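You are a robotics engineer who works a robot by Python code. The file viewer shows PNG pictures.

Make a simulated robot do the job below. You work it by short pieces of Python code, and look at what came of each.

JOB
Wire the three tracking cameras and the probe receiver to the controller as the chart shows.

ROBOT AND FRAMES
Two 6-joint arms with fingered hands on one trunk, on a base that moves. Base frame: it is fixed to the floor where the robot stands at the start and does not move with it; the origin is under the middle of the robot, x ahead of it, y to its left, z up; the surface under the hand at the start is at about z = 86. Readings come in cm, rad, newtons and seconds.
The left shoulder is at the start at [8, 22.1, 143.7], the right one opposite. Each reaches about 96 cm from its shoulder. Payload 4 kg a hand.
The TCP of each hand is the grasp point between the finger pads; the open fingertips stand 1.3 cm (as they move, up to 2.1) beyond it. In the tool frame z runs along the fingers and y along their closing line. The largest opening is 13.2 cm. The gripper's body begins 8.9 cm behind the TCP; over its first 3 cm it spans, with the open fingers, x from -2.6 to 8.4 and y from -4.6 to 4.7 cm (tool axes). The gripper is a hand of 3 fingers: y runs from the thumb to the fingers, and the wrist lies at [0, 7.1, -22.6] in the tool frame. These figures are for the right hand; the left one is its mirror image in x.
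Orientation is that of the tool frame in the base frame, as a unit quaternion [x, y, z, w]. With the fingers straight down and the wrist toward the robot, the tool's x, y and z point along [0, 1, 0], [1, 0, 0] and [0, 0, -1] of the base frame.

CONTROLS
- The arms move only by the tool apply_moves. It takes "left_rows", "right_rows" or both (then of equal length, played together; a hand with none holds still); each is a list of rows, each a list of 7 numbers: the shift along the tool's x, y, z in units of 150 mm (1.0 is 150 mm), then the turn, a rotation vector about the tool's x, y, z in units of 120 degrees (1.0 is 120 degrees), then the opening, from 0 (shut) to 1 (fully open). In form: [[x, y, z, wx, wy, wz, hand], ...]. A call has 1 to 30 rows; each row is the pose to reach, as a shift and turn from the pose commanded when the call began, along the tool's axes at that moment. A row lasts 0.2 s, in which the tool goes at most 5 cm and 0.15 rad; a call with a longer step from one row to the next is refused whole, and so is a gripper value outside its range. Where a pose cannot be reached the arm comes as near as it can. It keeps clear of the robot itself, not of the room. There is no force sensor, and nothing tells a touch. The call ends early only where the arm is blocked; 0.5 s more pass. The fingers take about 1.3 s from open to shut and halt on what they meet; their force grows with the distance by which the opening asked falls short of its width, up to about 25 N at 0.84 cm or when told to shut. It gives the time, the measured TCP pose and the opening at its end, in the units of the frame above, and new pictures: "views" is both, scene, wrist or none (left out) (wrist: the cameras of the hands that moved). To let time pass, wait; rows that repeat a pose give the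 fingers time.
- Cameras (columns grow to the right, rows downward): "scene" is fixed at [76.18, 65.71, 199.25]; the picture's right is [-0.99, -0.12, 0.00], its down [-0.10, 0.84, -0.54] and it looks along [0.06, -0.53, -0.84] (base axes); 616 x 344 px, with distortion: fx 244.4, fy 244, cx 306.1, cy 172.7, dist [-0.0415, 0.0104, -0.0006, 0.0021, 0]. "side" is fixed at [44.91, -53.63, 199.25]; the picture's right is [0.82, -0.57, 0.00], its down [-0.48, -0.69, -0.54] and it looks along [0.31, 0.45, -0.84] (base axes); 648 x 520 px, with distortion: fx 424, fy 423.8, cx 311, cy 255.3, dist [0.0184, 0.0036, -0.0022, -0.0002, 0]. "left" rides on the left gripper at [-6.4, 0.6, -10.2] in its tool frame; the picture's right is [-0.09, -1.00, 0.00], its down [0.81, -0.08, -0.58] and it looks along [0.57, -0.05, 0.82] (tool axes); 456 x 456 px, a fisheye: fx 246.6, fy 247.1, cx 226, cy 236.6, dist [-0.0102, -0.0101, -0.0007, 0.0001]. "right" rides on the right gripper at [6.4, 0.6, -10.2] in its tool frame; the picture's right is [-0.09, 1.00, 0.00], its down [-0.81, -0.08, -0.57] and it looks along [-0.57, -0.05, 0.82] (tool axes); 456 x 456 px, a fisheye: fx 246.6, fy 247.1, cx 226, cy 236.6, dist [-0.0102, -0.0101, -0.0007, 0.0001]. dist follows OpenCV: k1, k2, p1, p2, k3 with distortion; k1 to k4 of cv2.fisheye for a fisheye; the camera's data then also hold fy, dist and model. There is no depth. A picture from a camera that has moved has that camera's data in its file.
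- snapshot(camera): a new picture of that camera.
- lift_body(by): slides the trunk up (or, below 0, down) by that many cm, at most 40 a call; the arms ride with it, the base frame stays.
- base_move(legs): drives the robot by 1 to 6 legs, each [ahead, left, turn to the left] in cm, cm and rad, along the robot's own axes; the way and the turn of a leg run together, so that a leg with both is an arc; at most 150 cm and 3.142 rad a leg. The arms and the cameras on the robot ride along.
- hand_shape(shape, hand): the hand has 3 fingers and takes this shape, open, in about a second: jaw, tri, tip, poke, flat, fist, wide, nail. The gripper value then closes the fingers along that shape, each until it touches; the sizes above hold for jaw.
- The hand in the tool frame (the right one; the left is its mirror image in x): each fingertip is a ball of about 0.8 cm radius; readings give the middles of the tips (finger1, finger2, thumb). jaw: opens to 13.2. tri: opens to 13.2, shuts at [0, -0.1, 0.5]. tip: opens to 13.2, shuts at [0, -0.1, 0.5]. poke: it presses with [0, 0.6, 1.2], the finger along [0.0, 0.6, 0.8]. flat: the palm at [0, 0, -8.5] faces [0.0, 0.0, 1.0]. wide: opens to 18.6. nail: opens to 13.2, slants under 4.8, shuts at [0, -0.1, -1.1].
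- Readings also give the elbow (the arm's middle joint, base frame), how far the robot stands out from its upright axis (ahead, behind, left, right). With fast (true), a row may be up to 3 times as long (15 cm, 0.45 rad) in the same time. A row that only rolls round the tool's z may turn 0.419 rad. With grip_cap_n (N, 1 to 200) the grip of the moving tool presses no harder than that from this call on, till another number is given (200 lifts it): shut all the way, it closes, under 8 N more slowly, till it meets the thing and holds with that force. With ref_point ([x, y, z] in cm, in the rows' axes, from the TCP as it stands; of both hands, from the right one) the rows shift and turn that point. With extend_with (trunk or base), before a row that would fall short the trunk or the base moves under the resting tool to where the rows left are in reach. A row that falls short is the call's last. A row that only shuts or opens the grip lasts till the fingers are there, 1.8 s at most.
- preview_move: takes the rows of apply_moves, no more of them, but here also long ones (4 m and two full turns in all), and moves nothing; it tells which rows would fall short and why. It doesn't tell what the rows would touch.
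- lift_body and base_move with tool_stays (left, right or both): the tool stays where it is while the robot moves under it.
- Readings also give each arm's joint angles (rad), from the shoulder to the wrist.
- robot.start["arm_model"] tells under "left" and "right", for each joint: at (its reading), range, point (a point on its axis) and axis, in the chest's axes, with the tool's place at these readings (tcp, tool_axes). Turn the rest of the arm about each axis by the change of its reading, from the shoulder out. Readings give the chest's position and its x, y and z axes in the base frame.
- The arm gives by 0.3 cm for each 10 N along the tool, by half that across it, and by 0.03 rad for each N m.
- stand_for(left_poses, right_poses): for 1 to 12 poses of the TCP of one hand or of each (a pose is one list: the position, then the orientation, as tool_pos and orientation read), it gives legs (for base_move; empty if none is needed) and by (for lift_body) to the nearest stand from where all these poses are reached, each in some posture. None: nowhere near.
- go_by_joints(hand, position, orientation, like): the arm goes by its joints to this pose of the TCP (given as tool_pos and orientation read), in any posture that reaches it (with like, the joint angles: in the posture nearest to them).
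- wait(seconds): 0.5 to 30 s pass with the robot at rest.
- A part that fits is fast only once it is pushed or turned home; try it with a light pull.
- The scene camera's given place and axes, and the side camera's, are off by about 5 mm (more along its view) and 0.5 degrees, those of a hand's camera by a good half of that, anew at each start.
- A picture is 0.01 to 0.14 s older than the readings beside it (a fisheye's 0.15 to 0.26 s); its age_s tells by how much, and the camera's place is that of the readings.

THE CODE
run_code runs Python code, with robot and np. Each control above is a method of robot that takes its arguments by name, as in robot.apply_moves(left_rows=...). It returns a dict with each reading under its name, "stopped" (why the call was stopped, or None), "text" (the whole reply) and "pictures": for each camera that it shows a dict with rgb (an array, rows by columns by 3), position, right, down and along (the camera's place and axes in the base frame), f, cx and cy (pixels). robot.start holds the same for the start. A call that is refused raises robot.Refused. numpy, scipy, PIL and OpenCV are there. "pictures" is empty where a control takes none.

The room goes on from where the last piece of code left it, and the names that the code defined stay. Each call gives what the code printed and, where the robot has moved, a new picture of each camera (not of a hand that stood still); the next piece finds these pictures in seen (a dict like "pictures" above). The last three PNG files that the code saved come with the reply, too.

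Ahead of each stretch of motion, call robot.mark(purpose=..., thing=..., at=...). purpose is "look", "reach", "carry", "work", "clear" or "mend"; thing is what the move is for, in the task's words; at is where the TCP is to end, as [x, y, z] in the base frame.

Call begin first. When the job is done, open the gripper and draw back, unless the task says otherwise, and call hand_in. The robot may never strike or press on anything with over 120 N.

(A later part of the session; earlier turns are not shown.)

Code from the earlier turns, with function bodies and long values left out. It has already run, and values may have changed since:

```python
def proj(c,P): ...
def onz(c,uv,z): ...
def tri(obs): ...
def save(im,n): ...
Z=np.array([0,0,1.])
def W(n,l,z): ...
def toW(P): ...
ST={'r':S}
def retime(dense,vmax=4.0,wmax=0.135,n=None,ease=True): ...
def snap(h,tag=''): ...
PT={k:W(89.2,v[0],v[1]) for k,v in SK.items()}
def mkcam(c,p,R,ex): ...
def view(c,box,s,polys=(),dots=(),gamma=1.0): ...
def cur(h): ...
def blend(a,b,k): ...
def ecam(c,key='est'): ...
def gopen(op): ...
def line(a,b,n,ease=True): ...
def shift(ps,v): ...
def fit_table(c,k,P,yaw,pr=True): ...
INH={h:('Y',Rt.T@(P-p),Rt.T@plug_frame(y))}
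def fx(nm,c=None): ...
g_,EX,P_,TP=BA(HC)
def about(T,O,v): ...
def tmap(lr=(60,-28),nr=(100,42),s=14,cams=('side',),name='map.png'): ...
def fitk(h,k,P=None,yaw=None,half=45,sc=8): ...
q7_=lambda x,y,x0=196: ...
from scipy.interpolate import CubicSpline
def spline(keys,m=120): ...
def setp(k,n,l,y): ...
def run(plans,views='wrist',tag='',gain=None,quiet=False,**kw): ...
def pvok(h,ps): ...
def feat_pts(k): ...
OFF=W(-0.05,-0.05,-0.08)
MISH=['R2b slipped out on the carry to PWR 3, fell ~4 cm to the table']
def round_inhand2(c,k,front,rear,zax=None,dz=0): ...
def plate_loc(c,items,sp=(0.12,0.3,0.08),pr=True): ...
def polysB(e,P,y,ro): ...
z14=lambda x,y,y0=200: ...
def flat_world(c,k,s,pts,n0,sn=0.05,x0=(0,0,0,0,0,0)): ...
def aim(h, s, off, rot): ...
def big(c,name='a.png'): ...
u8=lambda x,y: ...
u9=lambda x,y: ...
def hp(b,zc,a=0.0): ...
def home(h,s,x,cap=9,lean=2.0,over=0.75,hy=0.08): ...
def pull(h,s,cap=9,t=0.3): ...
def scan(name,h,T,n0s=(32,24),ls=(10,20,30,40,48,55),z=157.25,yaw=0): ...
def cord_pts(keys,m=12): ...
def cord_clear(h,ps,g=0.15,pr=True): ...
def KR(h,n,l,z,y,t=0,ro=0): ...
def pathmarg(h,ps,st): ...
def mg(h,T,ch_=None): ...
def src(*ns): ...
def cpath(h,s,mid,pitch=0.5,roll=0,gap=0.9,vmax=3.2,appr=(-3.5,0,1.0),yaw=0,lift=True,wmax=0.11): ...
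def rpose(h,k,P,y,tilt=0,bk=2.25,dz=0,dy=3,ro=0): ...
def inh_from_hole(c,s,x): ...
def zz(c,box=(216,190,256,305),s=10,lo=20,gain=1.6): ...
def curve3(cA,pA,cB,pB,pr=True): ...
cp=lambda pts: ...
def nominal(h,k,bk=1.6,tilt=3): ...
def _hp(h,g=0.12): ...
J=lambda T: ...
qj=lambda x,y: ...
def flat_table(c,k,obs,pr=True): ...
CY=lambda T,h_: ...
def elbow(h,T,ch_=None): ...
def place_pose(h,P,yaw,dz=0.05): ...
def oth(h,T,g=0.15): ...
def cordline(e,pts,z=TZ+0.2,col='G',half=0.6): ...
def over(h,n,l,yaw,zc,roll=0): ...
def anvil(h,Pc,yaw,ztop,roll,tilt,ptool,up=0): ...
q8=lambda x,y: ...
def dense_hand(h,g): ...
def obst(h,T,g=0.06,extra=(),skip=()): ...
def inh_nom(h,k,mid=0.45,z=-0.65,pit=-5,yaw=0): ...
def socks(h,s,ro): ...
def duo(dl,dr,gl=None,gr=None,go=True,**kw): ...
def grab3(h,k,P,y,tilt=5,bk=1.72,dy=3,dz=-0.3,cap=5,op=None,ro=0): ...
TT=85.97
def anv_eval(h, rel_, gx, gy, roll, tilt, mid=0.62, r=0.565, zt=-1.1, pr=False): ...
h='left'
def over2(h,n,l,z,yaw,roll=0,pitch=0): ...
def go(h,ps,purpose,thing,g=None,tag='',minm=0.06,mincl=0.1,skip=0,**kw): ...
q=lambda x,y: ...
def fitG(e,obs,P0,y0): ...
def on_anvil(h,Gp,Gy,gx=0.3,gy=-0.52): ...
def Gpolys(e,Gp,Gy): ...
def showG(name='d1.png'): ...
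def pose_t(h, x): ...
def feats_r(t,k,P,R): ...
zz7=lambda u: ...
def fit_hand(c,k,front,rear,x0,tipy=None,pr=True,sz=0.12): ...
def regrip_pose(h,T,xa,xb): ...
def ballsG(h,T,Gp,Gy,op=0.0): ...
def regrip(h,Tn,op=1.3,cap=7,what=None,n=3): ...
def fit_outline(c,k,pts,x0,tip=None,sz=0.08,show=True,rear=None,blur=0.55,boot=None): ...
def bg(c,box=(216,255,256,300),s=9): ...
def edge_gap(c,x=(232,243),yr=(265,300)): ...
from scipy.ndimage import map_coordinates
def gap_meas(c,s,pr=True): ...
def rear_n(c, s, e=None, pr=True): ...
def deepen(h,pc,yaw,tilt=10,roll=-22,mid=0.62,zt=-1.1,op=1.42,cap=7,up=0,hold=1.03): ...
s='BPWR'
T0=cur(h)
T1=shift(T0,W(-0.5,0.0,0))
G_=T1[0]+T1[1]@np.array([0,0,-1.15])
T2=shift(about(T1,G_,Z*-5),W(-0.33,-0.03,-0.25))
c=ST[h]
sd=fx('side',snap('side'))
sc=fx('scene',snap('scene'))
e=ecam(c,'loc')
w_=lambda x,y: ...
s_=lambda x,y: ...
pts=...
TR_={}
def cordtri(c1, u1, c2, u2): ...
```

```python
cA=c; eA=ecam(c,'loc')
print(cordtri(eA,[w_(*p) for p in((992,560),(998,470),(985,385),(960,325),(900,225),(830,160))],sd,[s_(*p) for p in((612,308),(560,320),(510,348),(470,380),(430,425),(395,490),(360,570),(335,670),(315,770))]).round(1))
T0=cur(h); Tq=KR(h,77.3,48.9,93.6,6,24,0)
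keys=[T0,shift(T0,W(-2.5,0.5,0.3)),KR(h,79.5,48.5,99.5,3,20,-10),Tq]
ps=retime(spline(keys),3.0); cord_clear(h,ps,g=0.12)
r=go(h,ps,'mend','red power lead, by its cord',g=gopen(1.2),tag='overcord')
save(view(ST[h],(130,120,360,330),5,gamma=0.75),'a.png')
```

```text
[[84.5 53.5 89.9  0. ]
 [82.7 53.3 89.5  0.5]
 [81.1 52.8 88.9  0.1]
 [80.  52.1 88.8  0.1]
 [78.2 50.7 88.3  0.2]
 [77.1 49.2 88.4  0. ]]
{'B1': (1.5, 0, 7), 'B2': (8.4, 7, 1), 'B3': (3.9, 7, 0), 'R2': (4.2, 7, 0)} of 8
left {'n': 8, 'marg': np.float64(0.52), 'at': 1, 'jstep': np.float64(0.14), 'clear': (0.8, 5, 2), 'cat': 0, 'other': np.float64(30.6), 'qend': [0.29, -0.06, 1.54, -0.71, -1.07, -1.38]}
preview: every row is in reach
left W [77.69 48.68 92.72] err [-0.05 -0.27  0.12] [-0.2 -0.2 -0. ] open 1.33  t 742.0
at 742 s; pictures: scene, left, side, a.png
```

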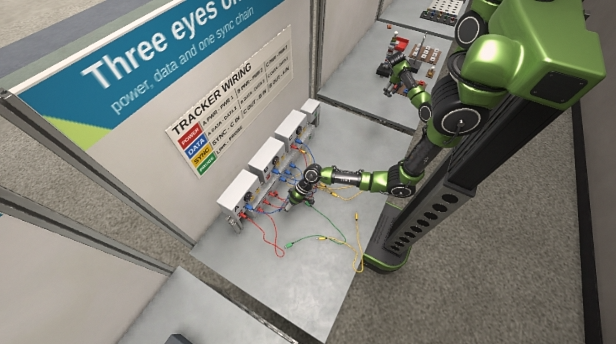

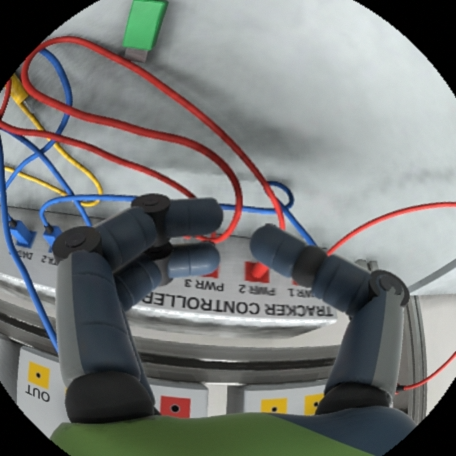

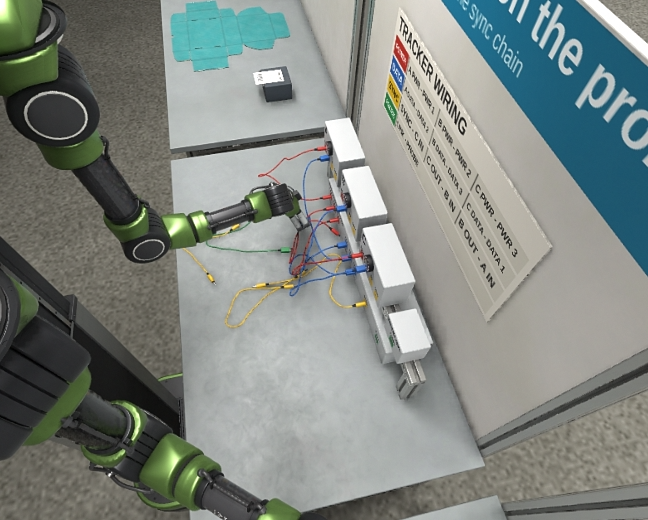

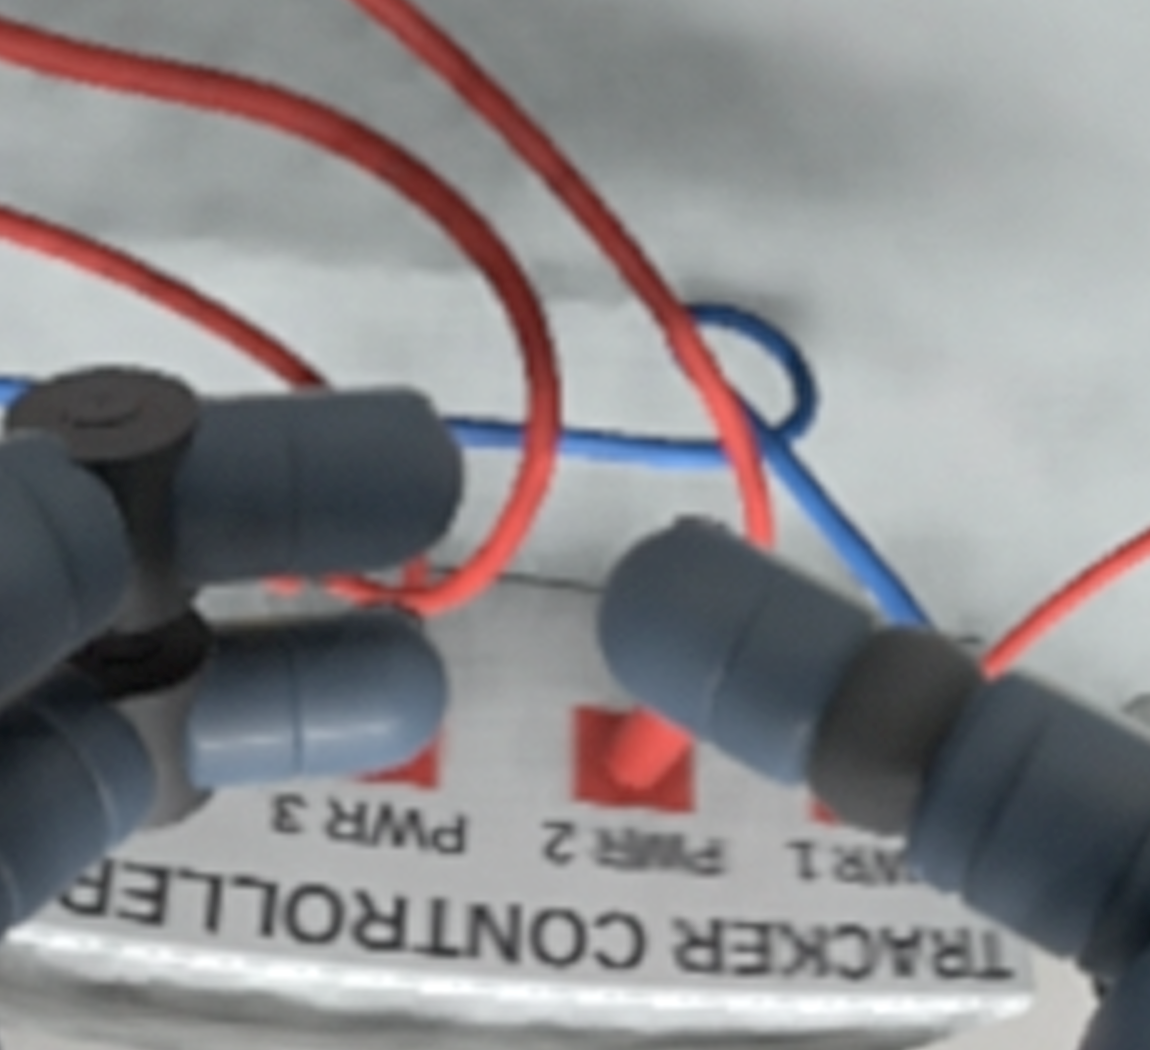

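```python
cB=ST[h]; eB=plate_loc(cB,{'P2':dict(which='TLR',zr=(0.5,0.9))}); b_=lambda x,y:np.array([130+x/5,120+y/5])
uB=[b_(*p) for p in((470,585),(520,510),(543,430),(540,360),(508,280),(450,205),(370,148),(280,108),(150,76),(20,42))]
uA=[w_(*p) for p in((683,527),(720,498),(757,460),(795,385),(812,300),(818,220),(800,150),(740,90),(640,48),(520,20),(400,0))]
uS=[s_(*p) for p in((663,468),(615,428),(560,408),(495,405),(445,422),(405,470),(385,530),(382,600),(368,690),(335,760))]
CA=cordtri(eB,uB,eA,uA); CS=cordtri(eB,uB,sd,uS); print(np.c_[CA,CS].round(2))
print('blue',cordtri(eB,[b_(*p) for p in((470,435),(600,447),(700,454))],eA,[w_(*p) for p in((600,265),(700,280),(800,302),(900,325),(960,345))]).round(1))
print('leg2',cordtri(eB,[b_(*p) for p in((760,520),(730,410),(680,320),(570,185),(440,50))],eA,[w_(*p) for p in((992,560),(998,470),(985,385),(960,325),(900,225),(830,160),(740,75),(600,8))]).round(1))
# widths as a depth check
im=cB['rgb'].astype(float); f_=im[...,0]-(im[...,1]+im[...,2])/2
for i in(2,4,6,7,8):
    t_=uB[i+1]-uB[i-1]; t_/=np.linalg.norm(t_); nn=np.array([-t_[1],t_[0]]); ss=np.linspace(-9,9,91); U=uB[i]+np.outer(ss,nn); v=map_coordinates(f_,U[:,::-1].T,order=1); wpx=(v>v.max()/2).sum()*0.2
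    print(i,'w px %.1f'%wpx,'dist %.1f'%np.linalg.norm(W(*CA[i,:3])-eB['position']),'-> dia %.2f'%(wpx/247*np.linalg.norm(W(*CA[i,:3])-eB['position'])))
```

```text
loc-cmd [-0.03 -0.12 -0.03] loc-meas [-0.01  0.01 -0.09] res {'T': 0.0, 'L': 0.02, 'R': 0.02}
[[82.19 48.92 90.62  0.3  82.35 48.95 90.52  0.  ]
 [79.97 49.14 90.81  0.   84.47 50.04 87.71  0.2 ]
 [78.79 49.14 90.49  0.2  78.54 49.09 90.68  0.  ]
 [78.88 49.12 89.36  0.2  77.91 48.92 90.25  0.7 ]
 [80.58 49.01 86.41  0.   77.08 48.36 89.89  0.9 ]
 [76.07 47.61 90.02  0.7  76.42 47.62 89.61  0.7 ]
 [75.61 46.72 89.9   0.5  75.91 46.75 89.56  0.6 ]
 [75.33 45.86 89.81  1.   75.53 45.82 89.59  0.3 ]
 [75.01 44.6  89.97  0.5  75.19 44.57 89.76  0.4 ]
 [74.71 43.35 90.    1.1  74.9  43.31 89.79  0.9 ]]
blue [[80.2 48.5 89.6  0.2]
 [80.3 50.2 89.4  0. ]
 [80.3 51.6 89.3  0.2]]
leg2 [[82.  53.1 89.   0.9]
 [79.7 51.9 89.   0.1]
 [78.2 50.7 88.9  0.3]
 [76.9 49.  88.5  0.2]
 [75.4 47.3 88.4  0.5]]
2 w px 5.6 dist 14.0 -> dia 0.32
4 w px 6.2 dist 18.0 -> dia 0.45
6 w px 7.2 dist 11.9 -> dia 0.35
7 w px 7.2 dist 11.9 -> dia 0.35
8 w px 7.2 dist 11.7 -> dia 0.34
at 742 s; pictures: none, as the robot has not moved
```

```python
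dloc=cB['loc'][0]-cur(h)[0]; print(toW(dloc).round(2))
Tp=shift(KR(h,79.6,49.12,90.68,2,12,0),-dloc*0.7)
ps=line(cur(h),Tp,4); robot.mark(purpose='mend',thing='red power lead, by its cord',at=Tp[0].tolist())
if 'every row' in pvok(h,ps):
    r=run({h:(ps,None)},tag='down',gain=0); c1=ST[h]
    r=run({h:([Tp]*3,gopen(0.08))},tag='shut',gain=0,grip_cap_n=4)
    save(np.hstack([view(x,(186,180,286,300),5,gamma=0.65) for x in (c1,ST[h])]),'d1.png'); print(ST['r']['left_fingertips'])
```

```text
[-0.03 -0.12 -0.03]
preview: every row is in reach
left W [79.96 49.28 89.71] err [0.11 0.07 0.08] [-0.1 -0.   0.3] open 1.33  t 743.2
left W [79.97 49.26 89.7 ] err [0.11 0.05 0.07] [-0.1 -0.   0.3] open 0.0  t 744.5
[[-1.19, 0.61, -0.95], [1.16, 0.57, -1.0], [-0.01, -1.05, -1.14]]
at 745 s; pictures: scene, left, side, d1.png
```

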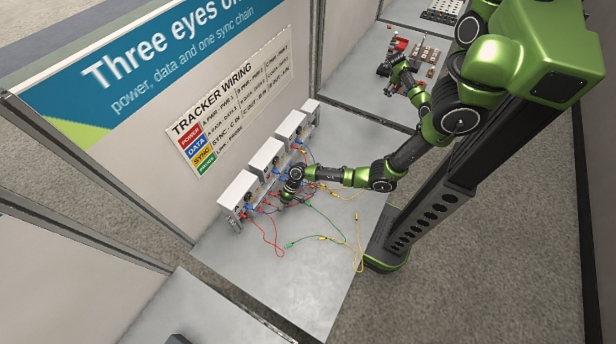

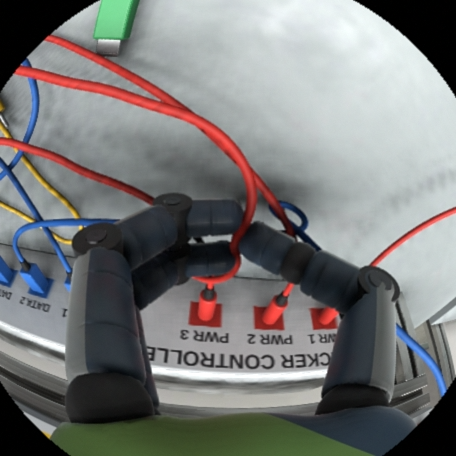

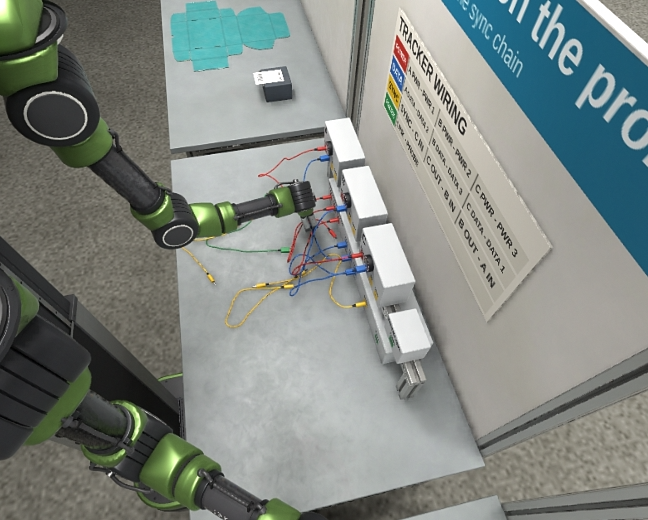

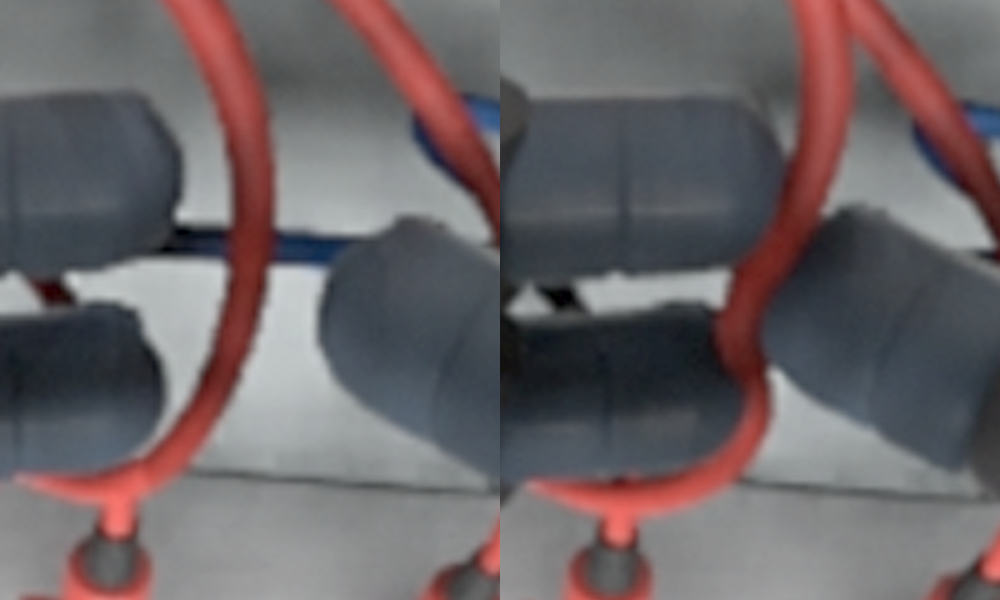

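```python
T0=cur(h); keys=[T0,KR(h,79.8,49,95,2,12,0),KR(h,78,49.8,100.5,4,12,-3),KR(h,72,52,102,10,10,-6),KR(h,64,53.5,100,15,8,-8)]
ps=retime(spline(keys),2.4); cord_clear(h,ps,g=0.02)
r=go(h,ps,'mend','red power lead, by its cord',tag='liftcord')
sd=fx('side',snap('side')); save(view(sd,(205,165,345,305),7,gamma=0.8),'b.png')
```

```text
{'B1': (2.1, 2, 3), 'B2': (6.9, 0, 2), 'B3': (0.9, 0, 12), 'R2': (1.6, 0, 0)} of 13
left {'n': 13, 'marg': np.float64(0.52), 'at': 8, 'jstep': np.float64(0.08), 'clear': (4.2, 8, 6), 'cat': 0, 'other': np.float64(29.0), 'qend': [0.6, -0.15, 1.9, -0.49, -1.45, -1.86]}
preview: every row is in reach
left W [64.34 53.44 98.92] err [0.16 0.05 0.  ] [0.3 0.1 0.3] open 0.0  t 747.8
at 748 s; pictures: scene, left, side, b.png
```

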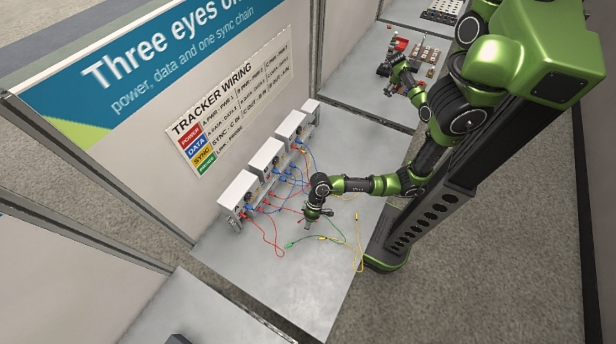

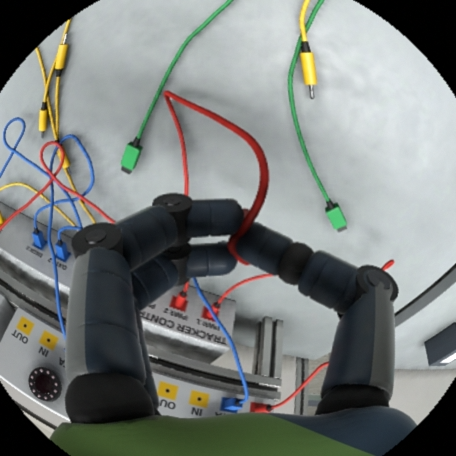

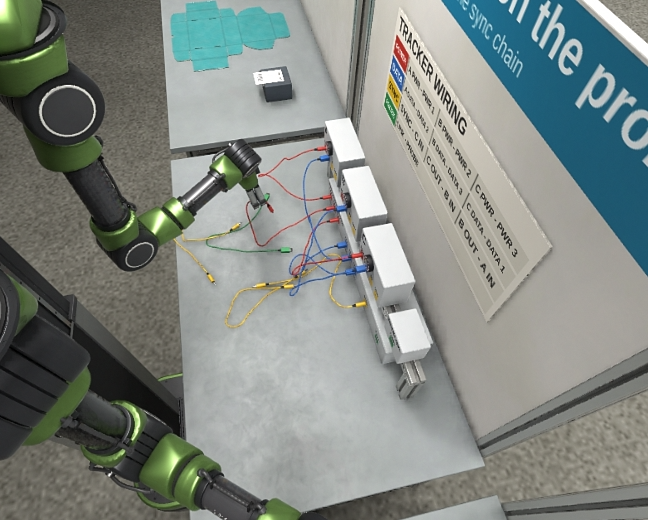

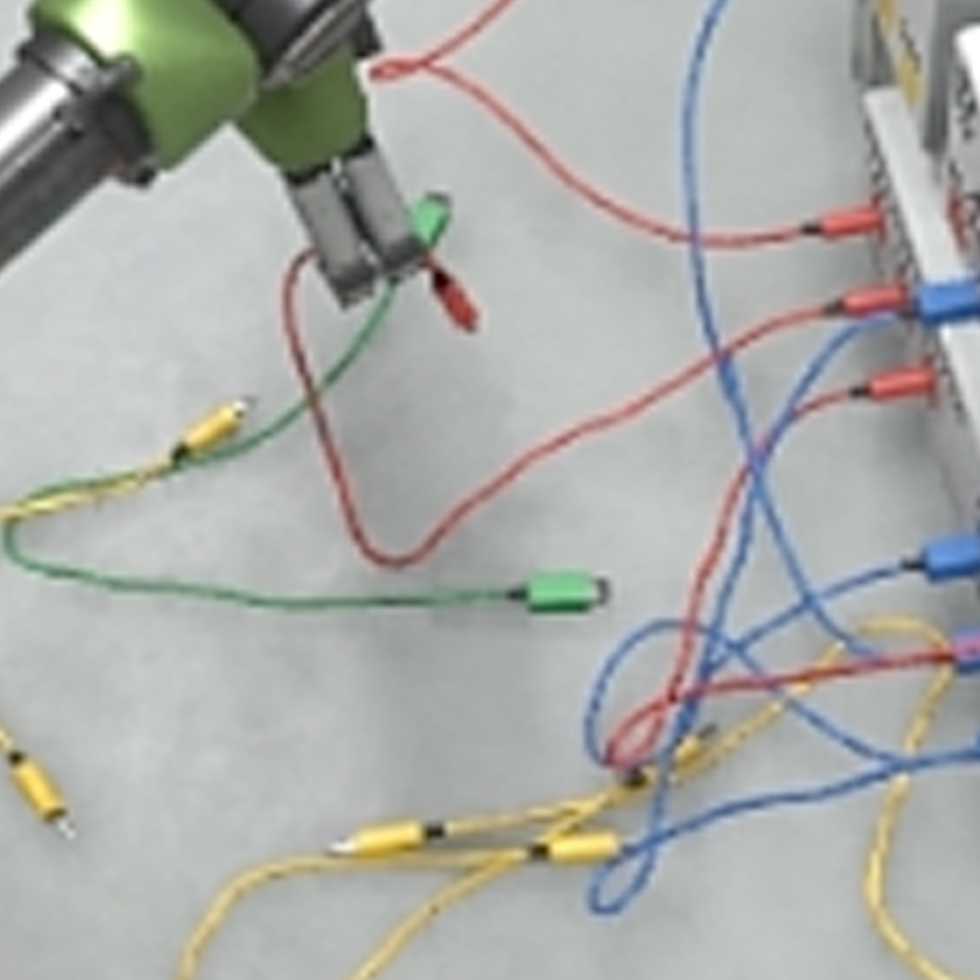

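```python
sc=fx('scene',snap('scene')); save(view(sc,(280,195,340,245),14,gamma=0.8),'c.png')
s2=lambda x,y:np.array([205+x/7,165+y/7])
for z in(90,92,94,96): print(z,toW(onz(sd,s2(456,302),z)).round(1),proj(sc,onz(sd,s2(456,302),z)).round(1))
```

```text
90 [68.6 57.6 90. ] [295.6 227.5]
92 [68.4 55.9 92. ] [297.5 223.1]
94 [68.3 54.3 94. ] [299.4 218.7]
96 [68.2 52.6 96. ] [301.3 214.1]
at 748 s; pictures: c.png
```

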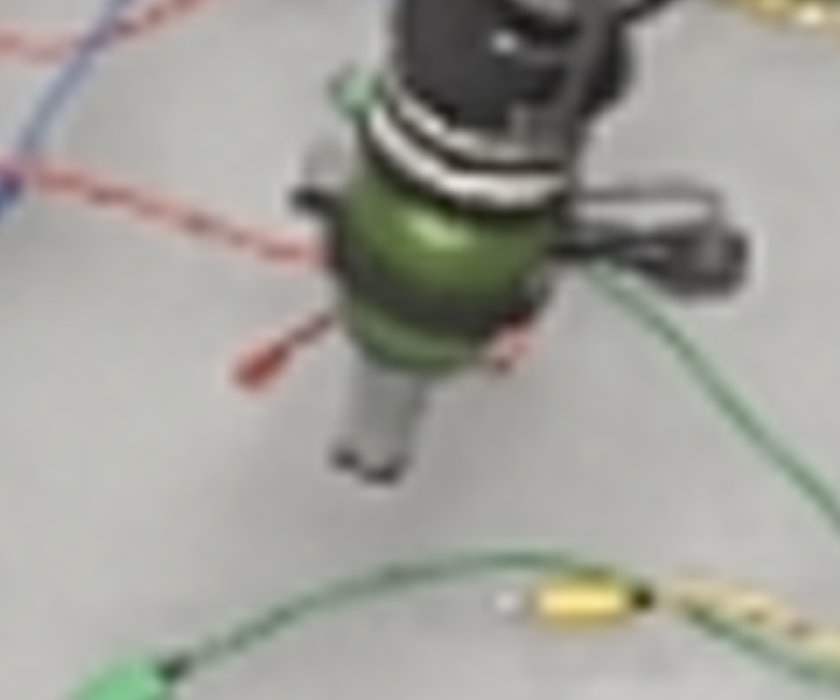

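```python
keys=[cur(h),KR(h,65,52.4,95.6,17,8,-6),KR(h,62.8,51.4,92.4,19,8,-4),KR(h,61,50.7,89.2,20,6,-2),KR(h,60.3,50.4,87.2,20,4,0)]
ps=retime(spline(keys),2.0)
r=go(h,ps,'mend','lay the red power plug on the table',tag='lay',mincl=0.0)
tmap(lr=(75,25),nr=(90,45),s=22,cams=('side',),name='map.png')
```

```text
left {'n': 10, 'marg': np.float64(0.56), 'at': 0, 'jstep': np.float64(0.06), 'clear': (0.1, 8, 6), 'cat': 9, 'other': np.float64(28.3), 'qend': [0.45, -0.2, 1.55, -0.72, -1.29, -1.46]}
preview: every row is in reach
left W [60.7  50.26 86.18] err [ 0.33 -0.16  0.08] [ 0.1 -0.  -0. ] open 0.0  t 750.7
at 751 s; pictures: scene, left, side, map.png
```

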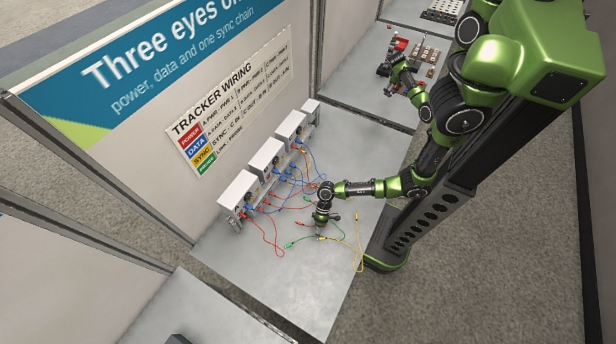

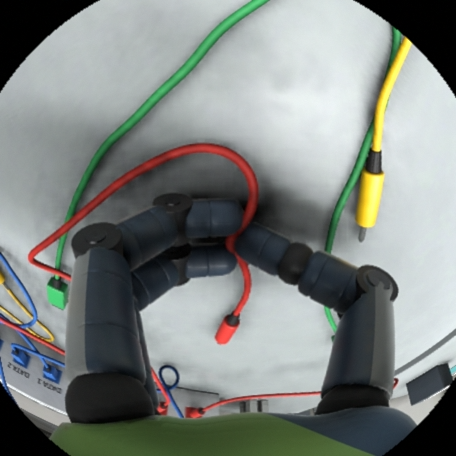

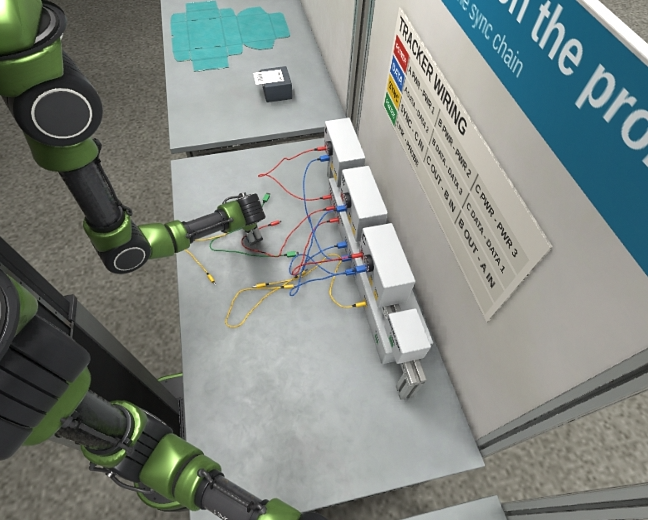

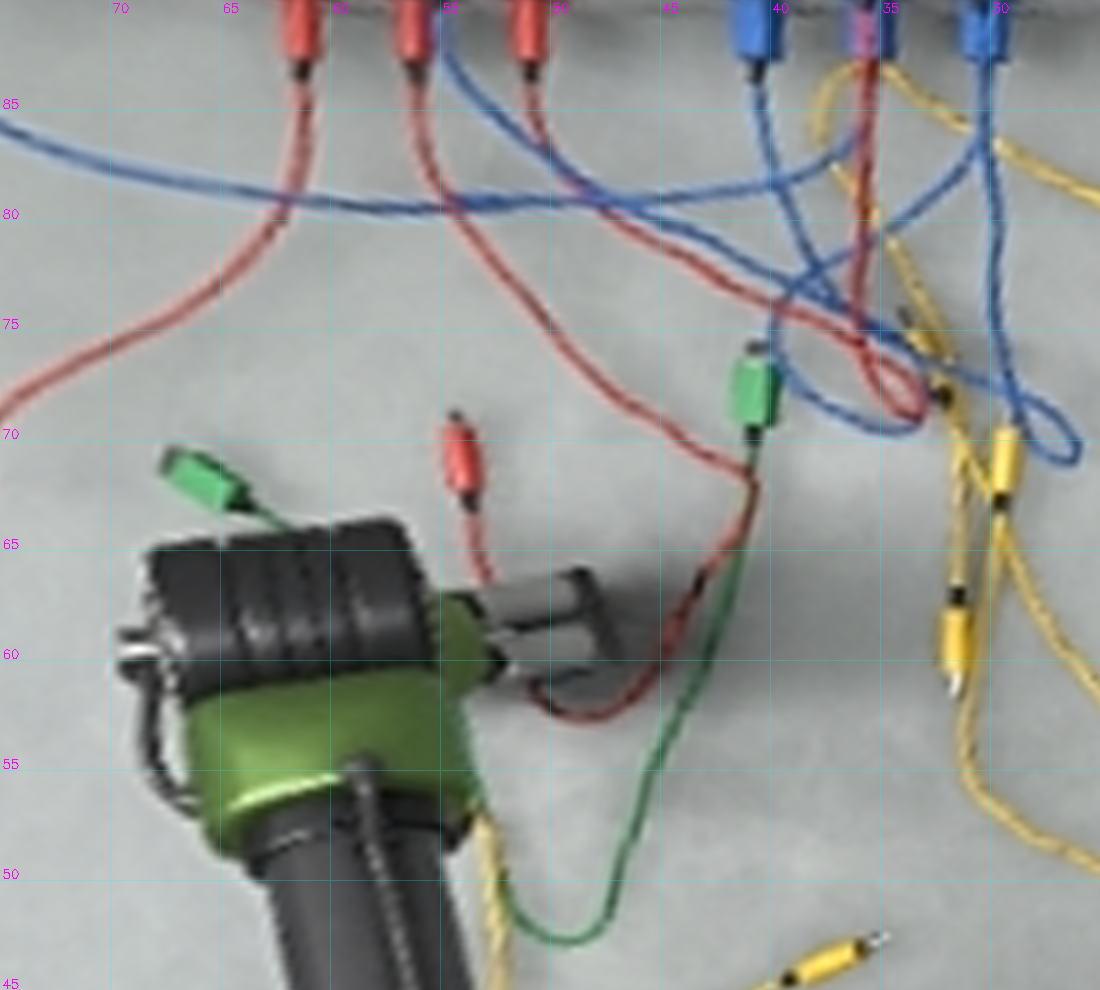

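```python
T0=cur(h); robot.mark(purpose='mend',thing='red power plug',at=W(66,53,89).tolist())
r=run({h:([T0,shift(T0,Z*0.8),shift(T0,W(0.6,0.2,2.2))],[gopen(2.1)]*3)},tag='rel')
tmap(lr=(75,25),nr=(90,45),s=22,cams=('side',),name='map.png')
```

```text
left W [61.15 50.49 88.33] err [ 0.02 -0.05 -0.01] [ 0.1  0.1 -0. ] open 2.24  t 752.4
at 752 s; pictures: scene, left, side, map.png
```

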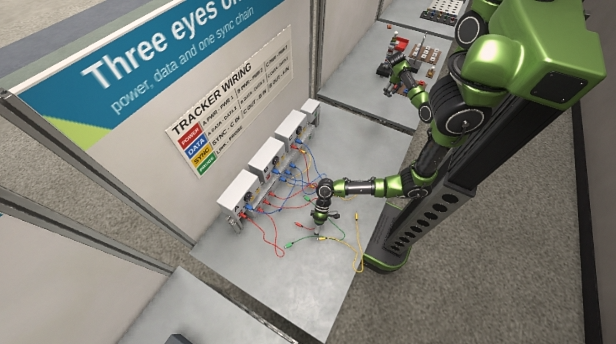

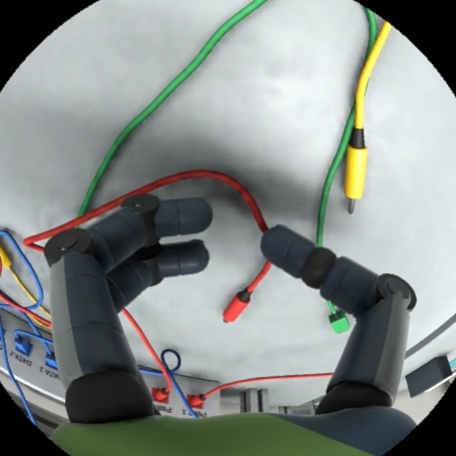

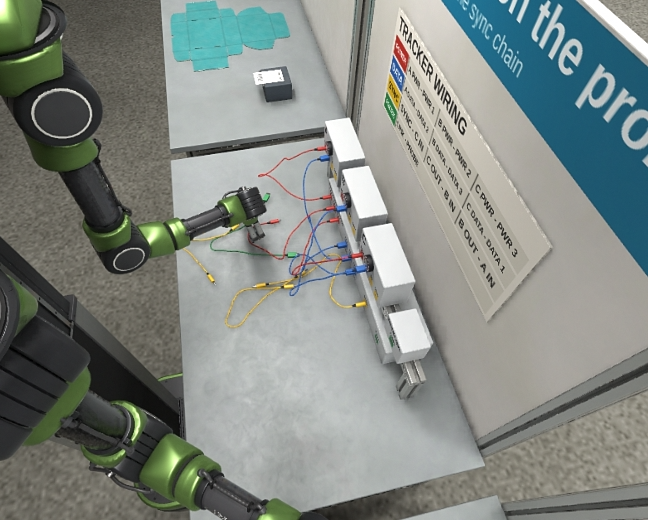

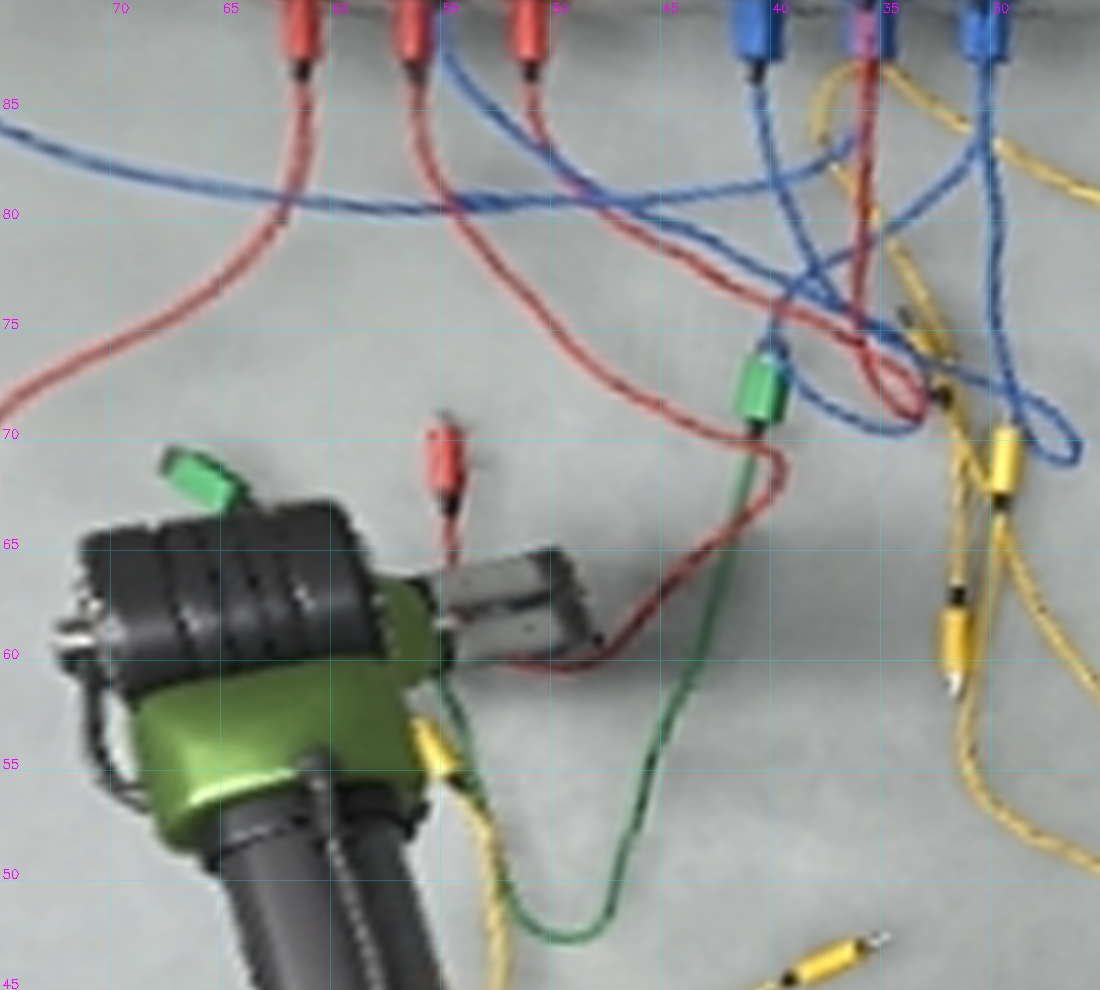

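```python
k='R3b'; setp(k,69.2,54.75,3); P,y=fitk(h,k); print(toW(P).round(2),y)
Tg=rpose(h,k,PT[k]-OFF,y,tilt=5,bk=1.72,dz=1.8)
ps=retime(spline([cur(h),shift(blend(cur(h),Tg,0.5),Z*0.8),Tg]),3.0)
r=go(h,ps,'reach','red power plug',tag='preR3b')
if r: P,y=fitk(h,k,yaw=y); print(toW(P).round(2),y)
```

```text
plug moved by [ 0.14 -0.09] yaw 4.2 rms 0.214 667
crop origin 190 263 scale 8
[69.39 54.71 86.79] 4.151979513862667
left {'n': 6, 'marg': np.float64(0.68), 'at': 0, 'jstep': np.float64(0.08), 'clear': (1.9, 8, 6), 'cat': 5, 'other': np.float64(28.8), 'qend': [0.49, -0.02, 1.42, -0.66, -1.08, -1.78]}
preview: every row is in reach
left W [68.69 54.77 87.77] err [-0.29 -0.01 -0.08] [ 0.1 -0.2  0.1] open 2.24  t 754.2
plug moved by [-0.15 -0.21] yaw 2.8 rms 0.231 1119
crop origin 185 173 scale 8
[69.1  54.59 86.79] 2.8229284400165
at 754 s; pictures: scene, left, side, d1.png
```

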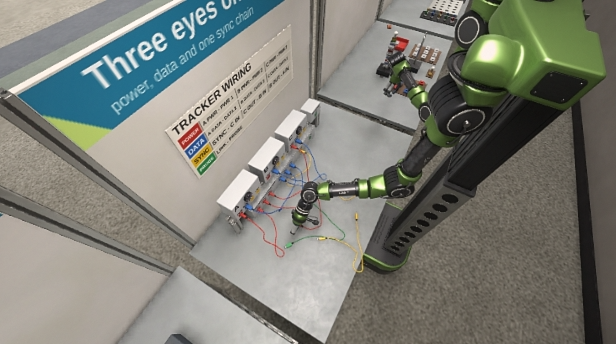

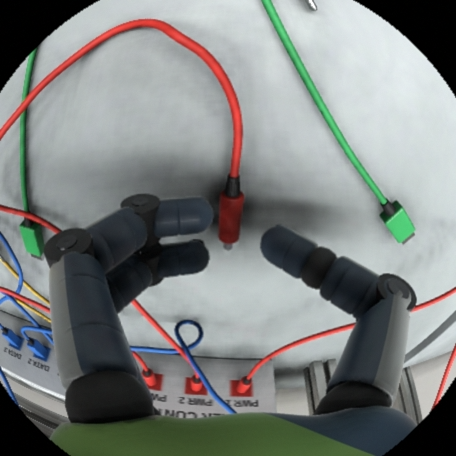

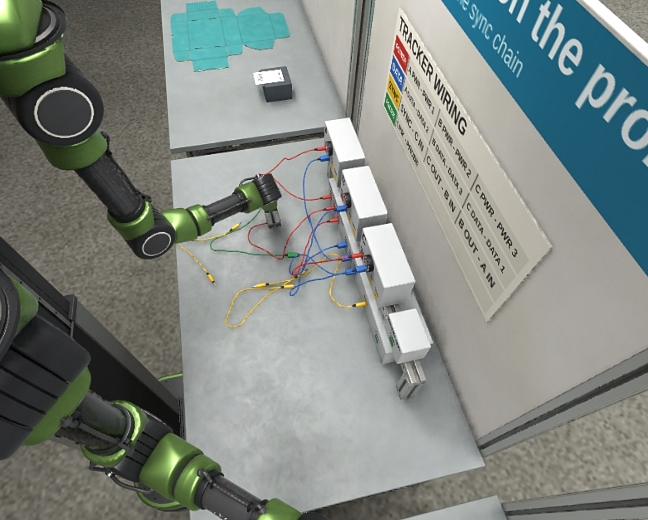

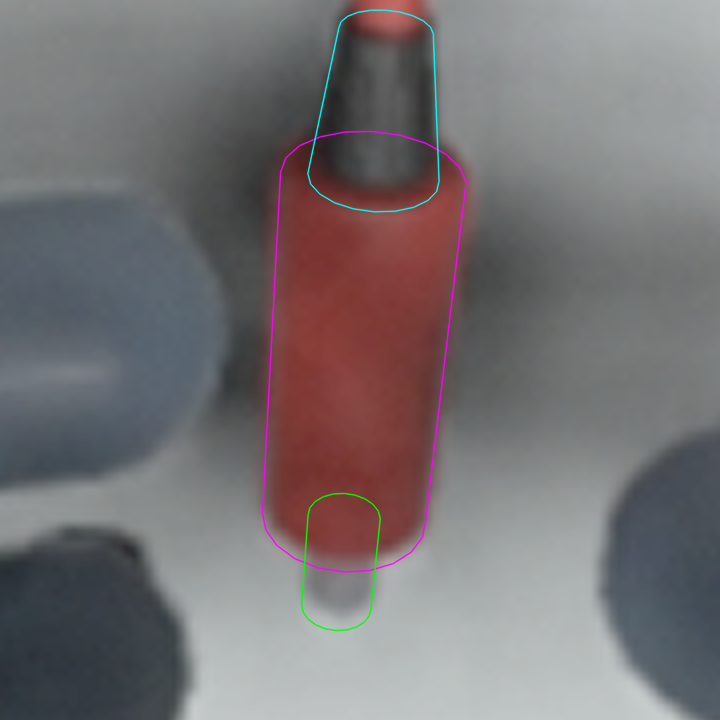

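```python
cg=grab3(h,'R3b',P,y,bk=1.62,dz=-0.33)
```

```text
preview: every row is in reach
left W [68.91 54.66 85.9 ] err [-0.02  0.08  0.18] [ 0.2  0.  -0.1] open 2.25  t 755.5
left W [69.05 54.58 85.89] err [ 0.12 -0.    0.17] [ 0.3 -0.1 -0.1] open 0.85 [[-1.22, 1.17, -1.08], [1.19, 1.25, -1.11], [-0.07, -1.31, -1.33]] t 756.8
at 757 s; pictures: scene, left, side, d1.png
```

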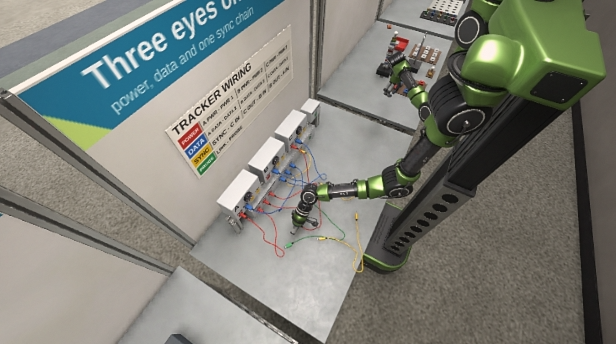

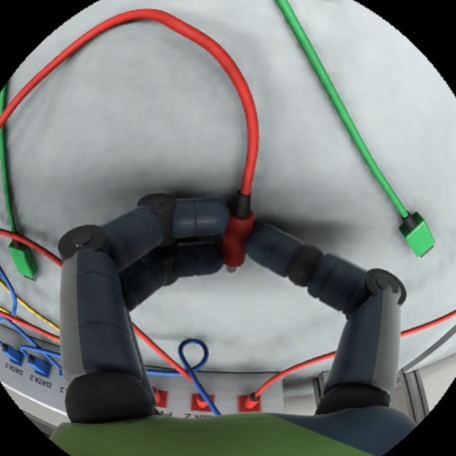

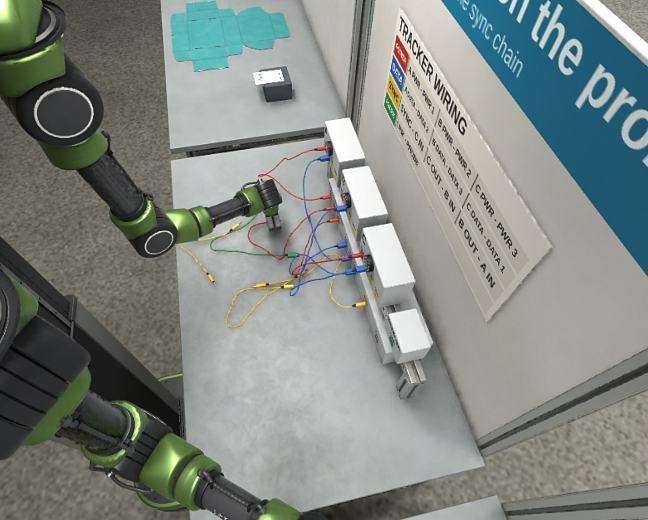

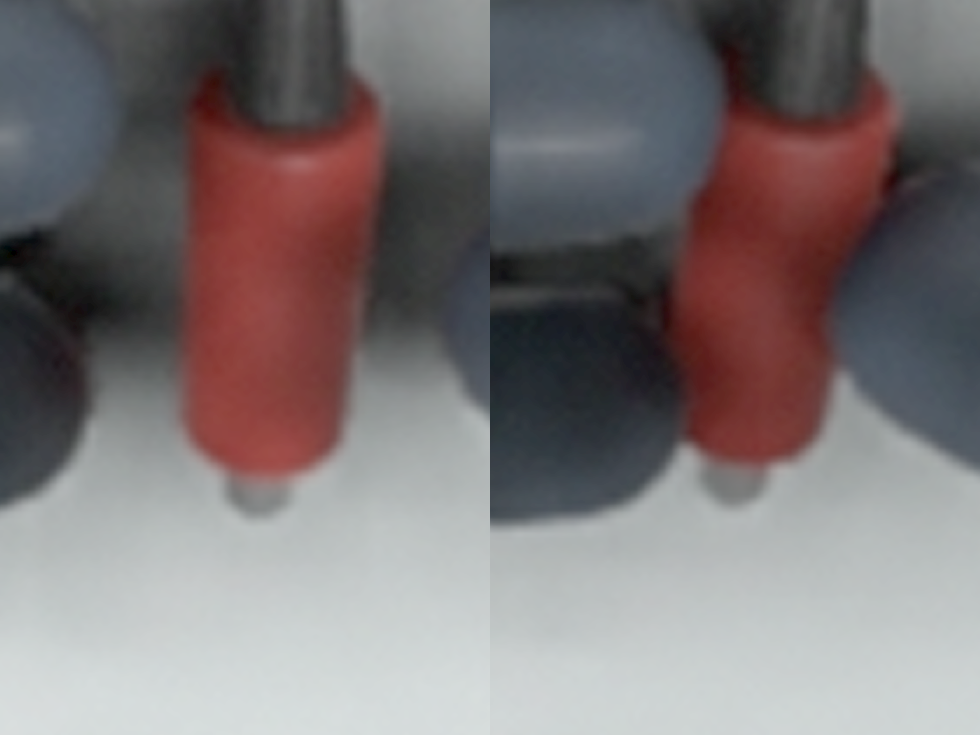

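```python
INH[h]=round_inhand2(cg,'R',q7_(745,467),q7_(812,136),dz=-0.17)
c=cg; e=mkcam(c,*c['meas'],EX[h]); Pg,yg=fit_table(e,'G',W(68,65.3,TT+0.41),59); print(toW(Pg).round(2),yg)
gy_=yg; dg=np.array([np.cos(np.radians(gy_)),np.sin(np.radians(gy_))]); pe=toW(Pg)[:2]-6.0*dg+0.4*np.array([-dg[1],dg[0]])
T0=cur(h); pre=[shift(T0,Z*z) for z in (0.25,0.7,1.4)]
keys=[pre[-1],over2(h,66.5,56.5,89.6,28,-10),over2(h,*pe,89.0,gy_,-22)]
ps=pre+retime(spline(keys),2.5,0.11)
r=go(h,ps,'carry','red power plug onto the flat green plug for a deeper grip',tag='overGa',skip=3,grip_cap_n=5)
if r: save(view(ST[h],(176,190,296,340),7,gamma=0.6),'d1.png')
```

```text
len 2.79 mid [ 0.3  -0.13 -0.62] front [ 1.66 -0.08 -0.5 ] dir [0.995 0.039 0.088]
plug moved by [0.34 0.5 ] yaw 56.5 rms 0.263 910
[68.34 65.8  86.38] 56.45238702709844
left {'n': 13, 'marg': np.float64(0.55), 'at': 12, 'jstep': np.float64(0.07), 'clear': (1.3, 8, 6), 'cat': 0, 'other': np.float64(31.5), 'qend': [0.83, 0.07, 1.36, -0.33, -1.46, -1.29]}
preview: every row is in reach
left W [64.72 60.6  88.46] err [-0.15 -0.01  0.  ] [-0.1  0.2  0.1] open 0.76 [[-1.17, 1.17, -1.05], [1.19, 1.25, -1.11], [-0.08, -1.33, -1.15]] t 760.5
at 760 s; pictures: scene, left, side, d1.png
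```

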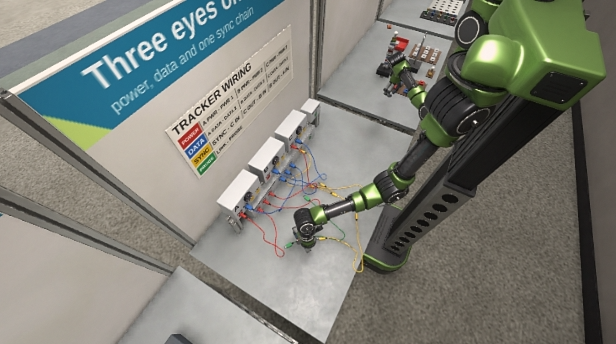

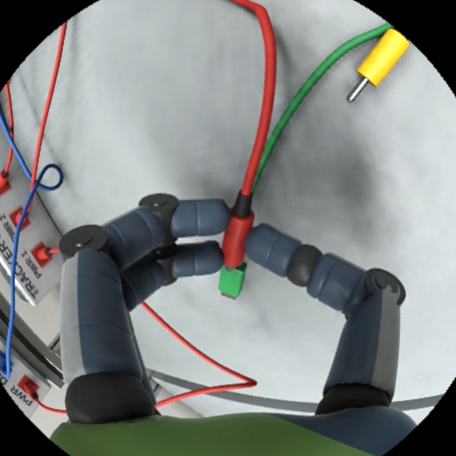

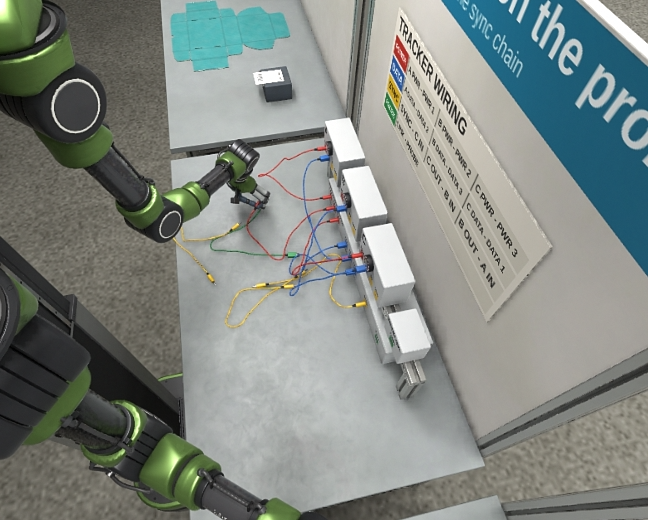

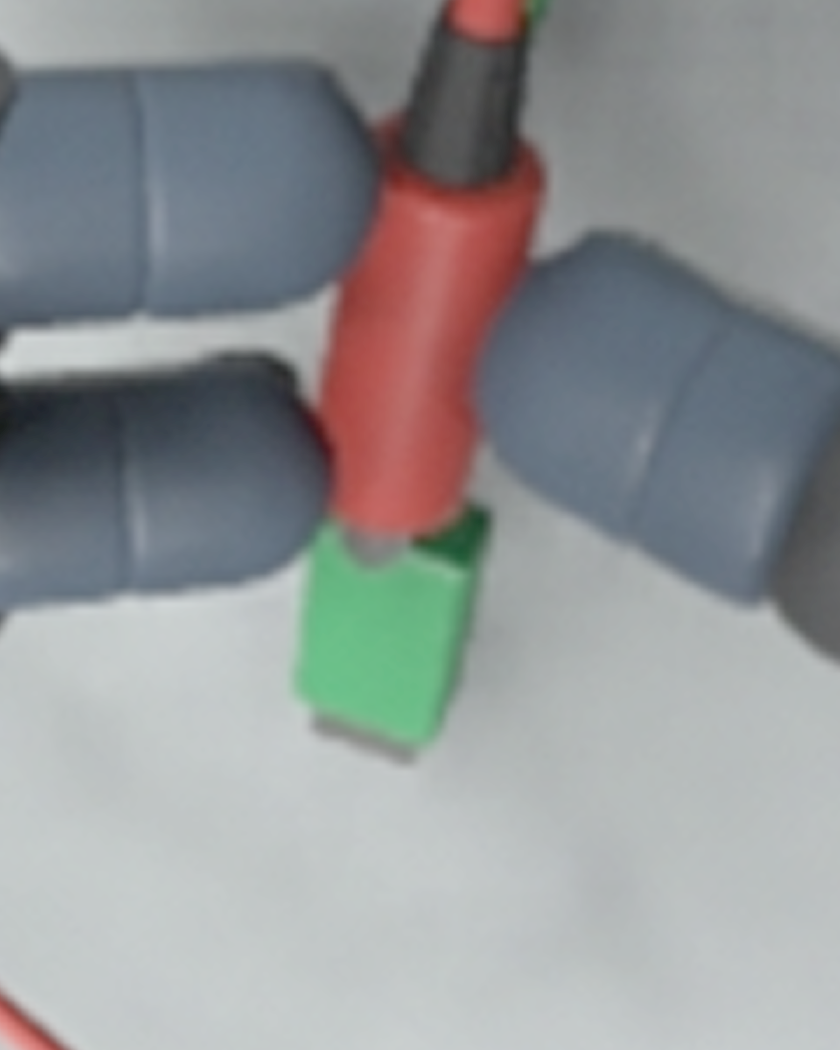

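```python
c=ST[h]; e=mkcam(c,*c['meas'],EX[h])
Gp,Gy=fitG(e,{'rl':q(470,570),'fl':q(429,746),'fr':q(293,692),'pl':q(412,763),'pr':q(308,727),'bl':q(493,512)},(68.3,65.5),58)
xh=fit_hand(c,'R',(395-140,536-70),(457-140,205-70),(0.3,-0.13,-0.62,-2,5),sz=0.04); INH[h]=('R',*pose_t(h,xh))
pc_=on_anvil(h,Gp,Gy,0.15,-0.5); Ts=over2(h,*pc_,TT+0.82+0.565+0.0,Gy,-22)
T0=cur(h); dg=np.array([np.cos(np.radians(Gy)),np.sin(np.radians(Gy)),0]); ps=retime(spline([T0,shift(Ts,W(*(-dg))+Z),shift(Ts,Z*0.3),Ts]),1.6)
r=go(h,ps,'carry','red power plug onto the flat green plug for a deeper grip',tag='seat',mincl=-0.5,grip_cap_n=5,gain=0)
showG()
```

```text
G at [67.95 65.54 57.95  0.02] res [-0.5  0.3 -0.3 -0.6  0.6  0.  -0.1  0.   0.4 -0.4  0.2  0.4  0.3]
in hand: mid 0.27 y -0.07 z -0.62 yaw -4.0 tilt 4.8
left {'n': 7, 'marg': np.float64(0.55), 'at': 0, 'jstep': np.float64(0.06), 'clear': (0.4, 8, 12), 'cat': 6, 'other': np.float64(35.4), 'qend': [0.86, 0.25, 1.08, -0.32, -1.37, -1.24]}
preview: every row is in reach
left W [67.68 65.46 86.89] err [0.07 0.13 0.09] [ 0.  -0.   0.1] open 0.77 [[-1.17, 1.17, -1.05], [1.19, 1.25, -1.11], [-0.01, -1.24, -1.18]] t 762.2
at 762 s; pictures: scene, left, side, d1.png
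```

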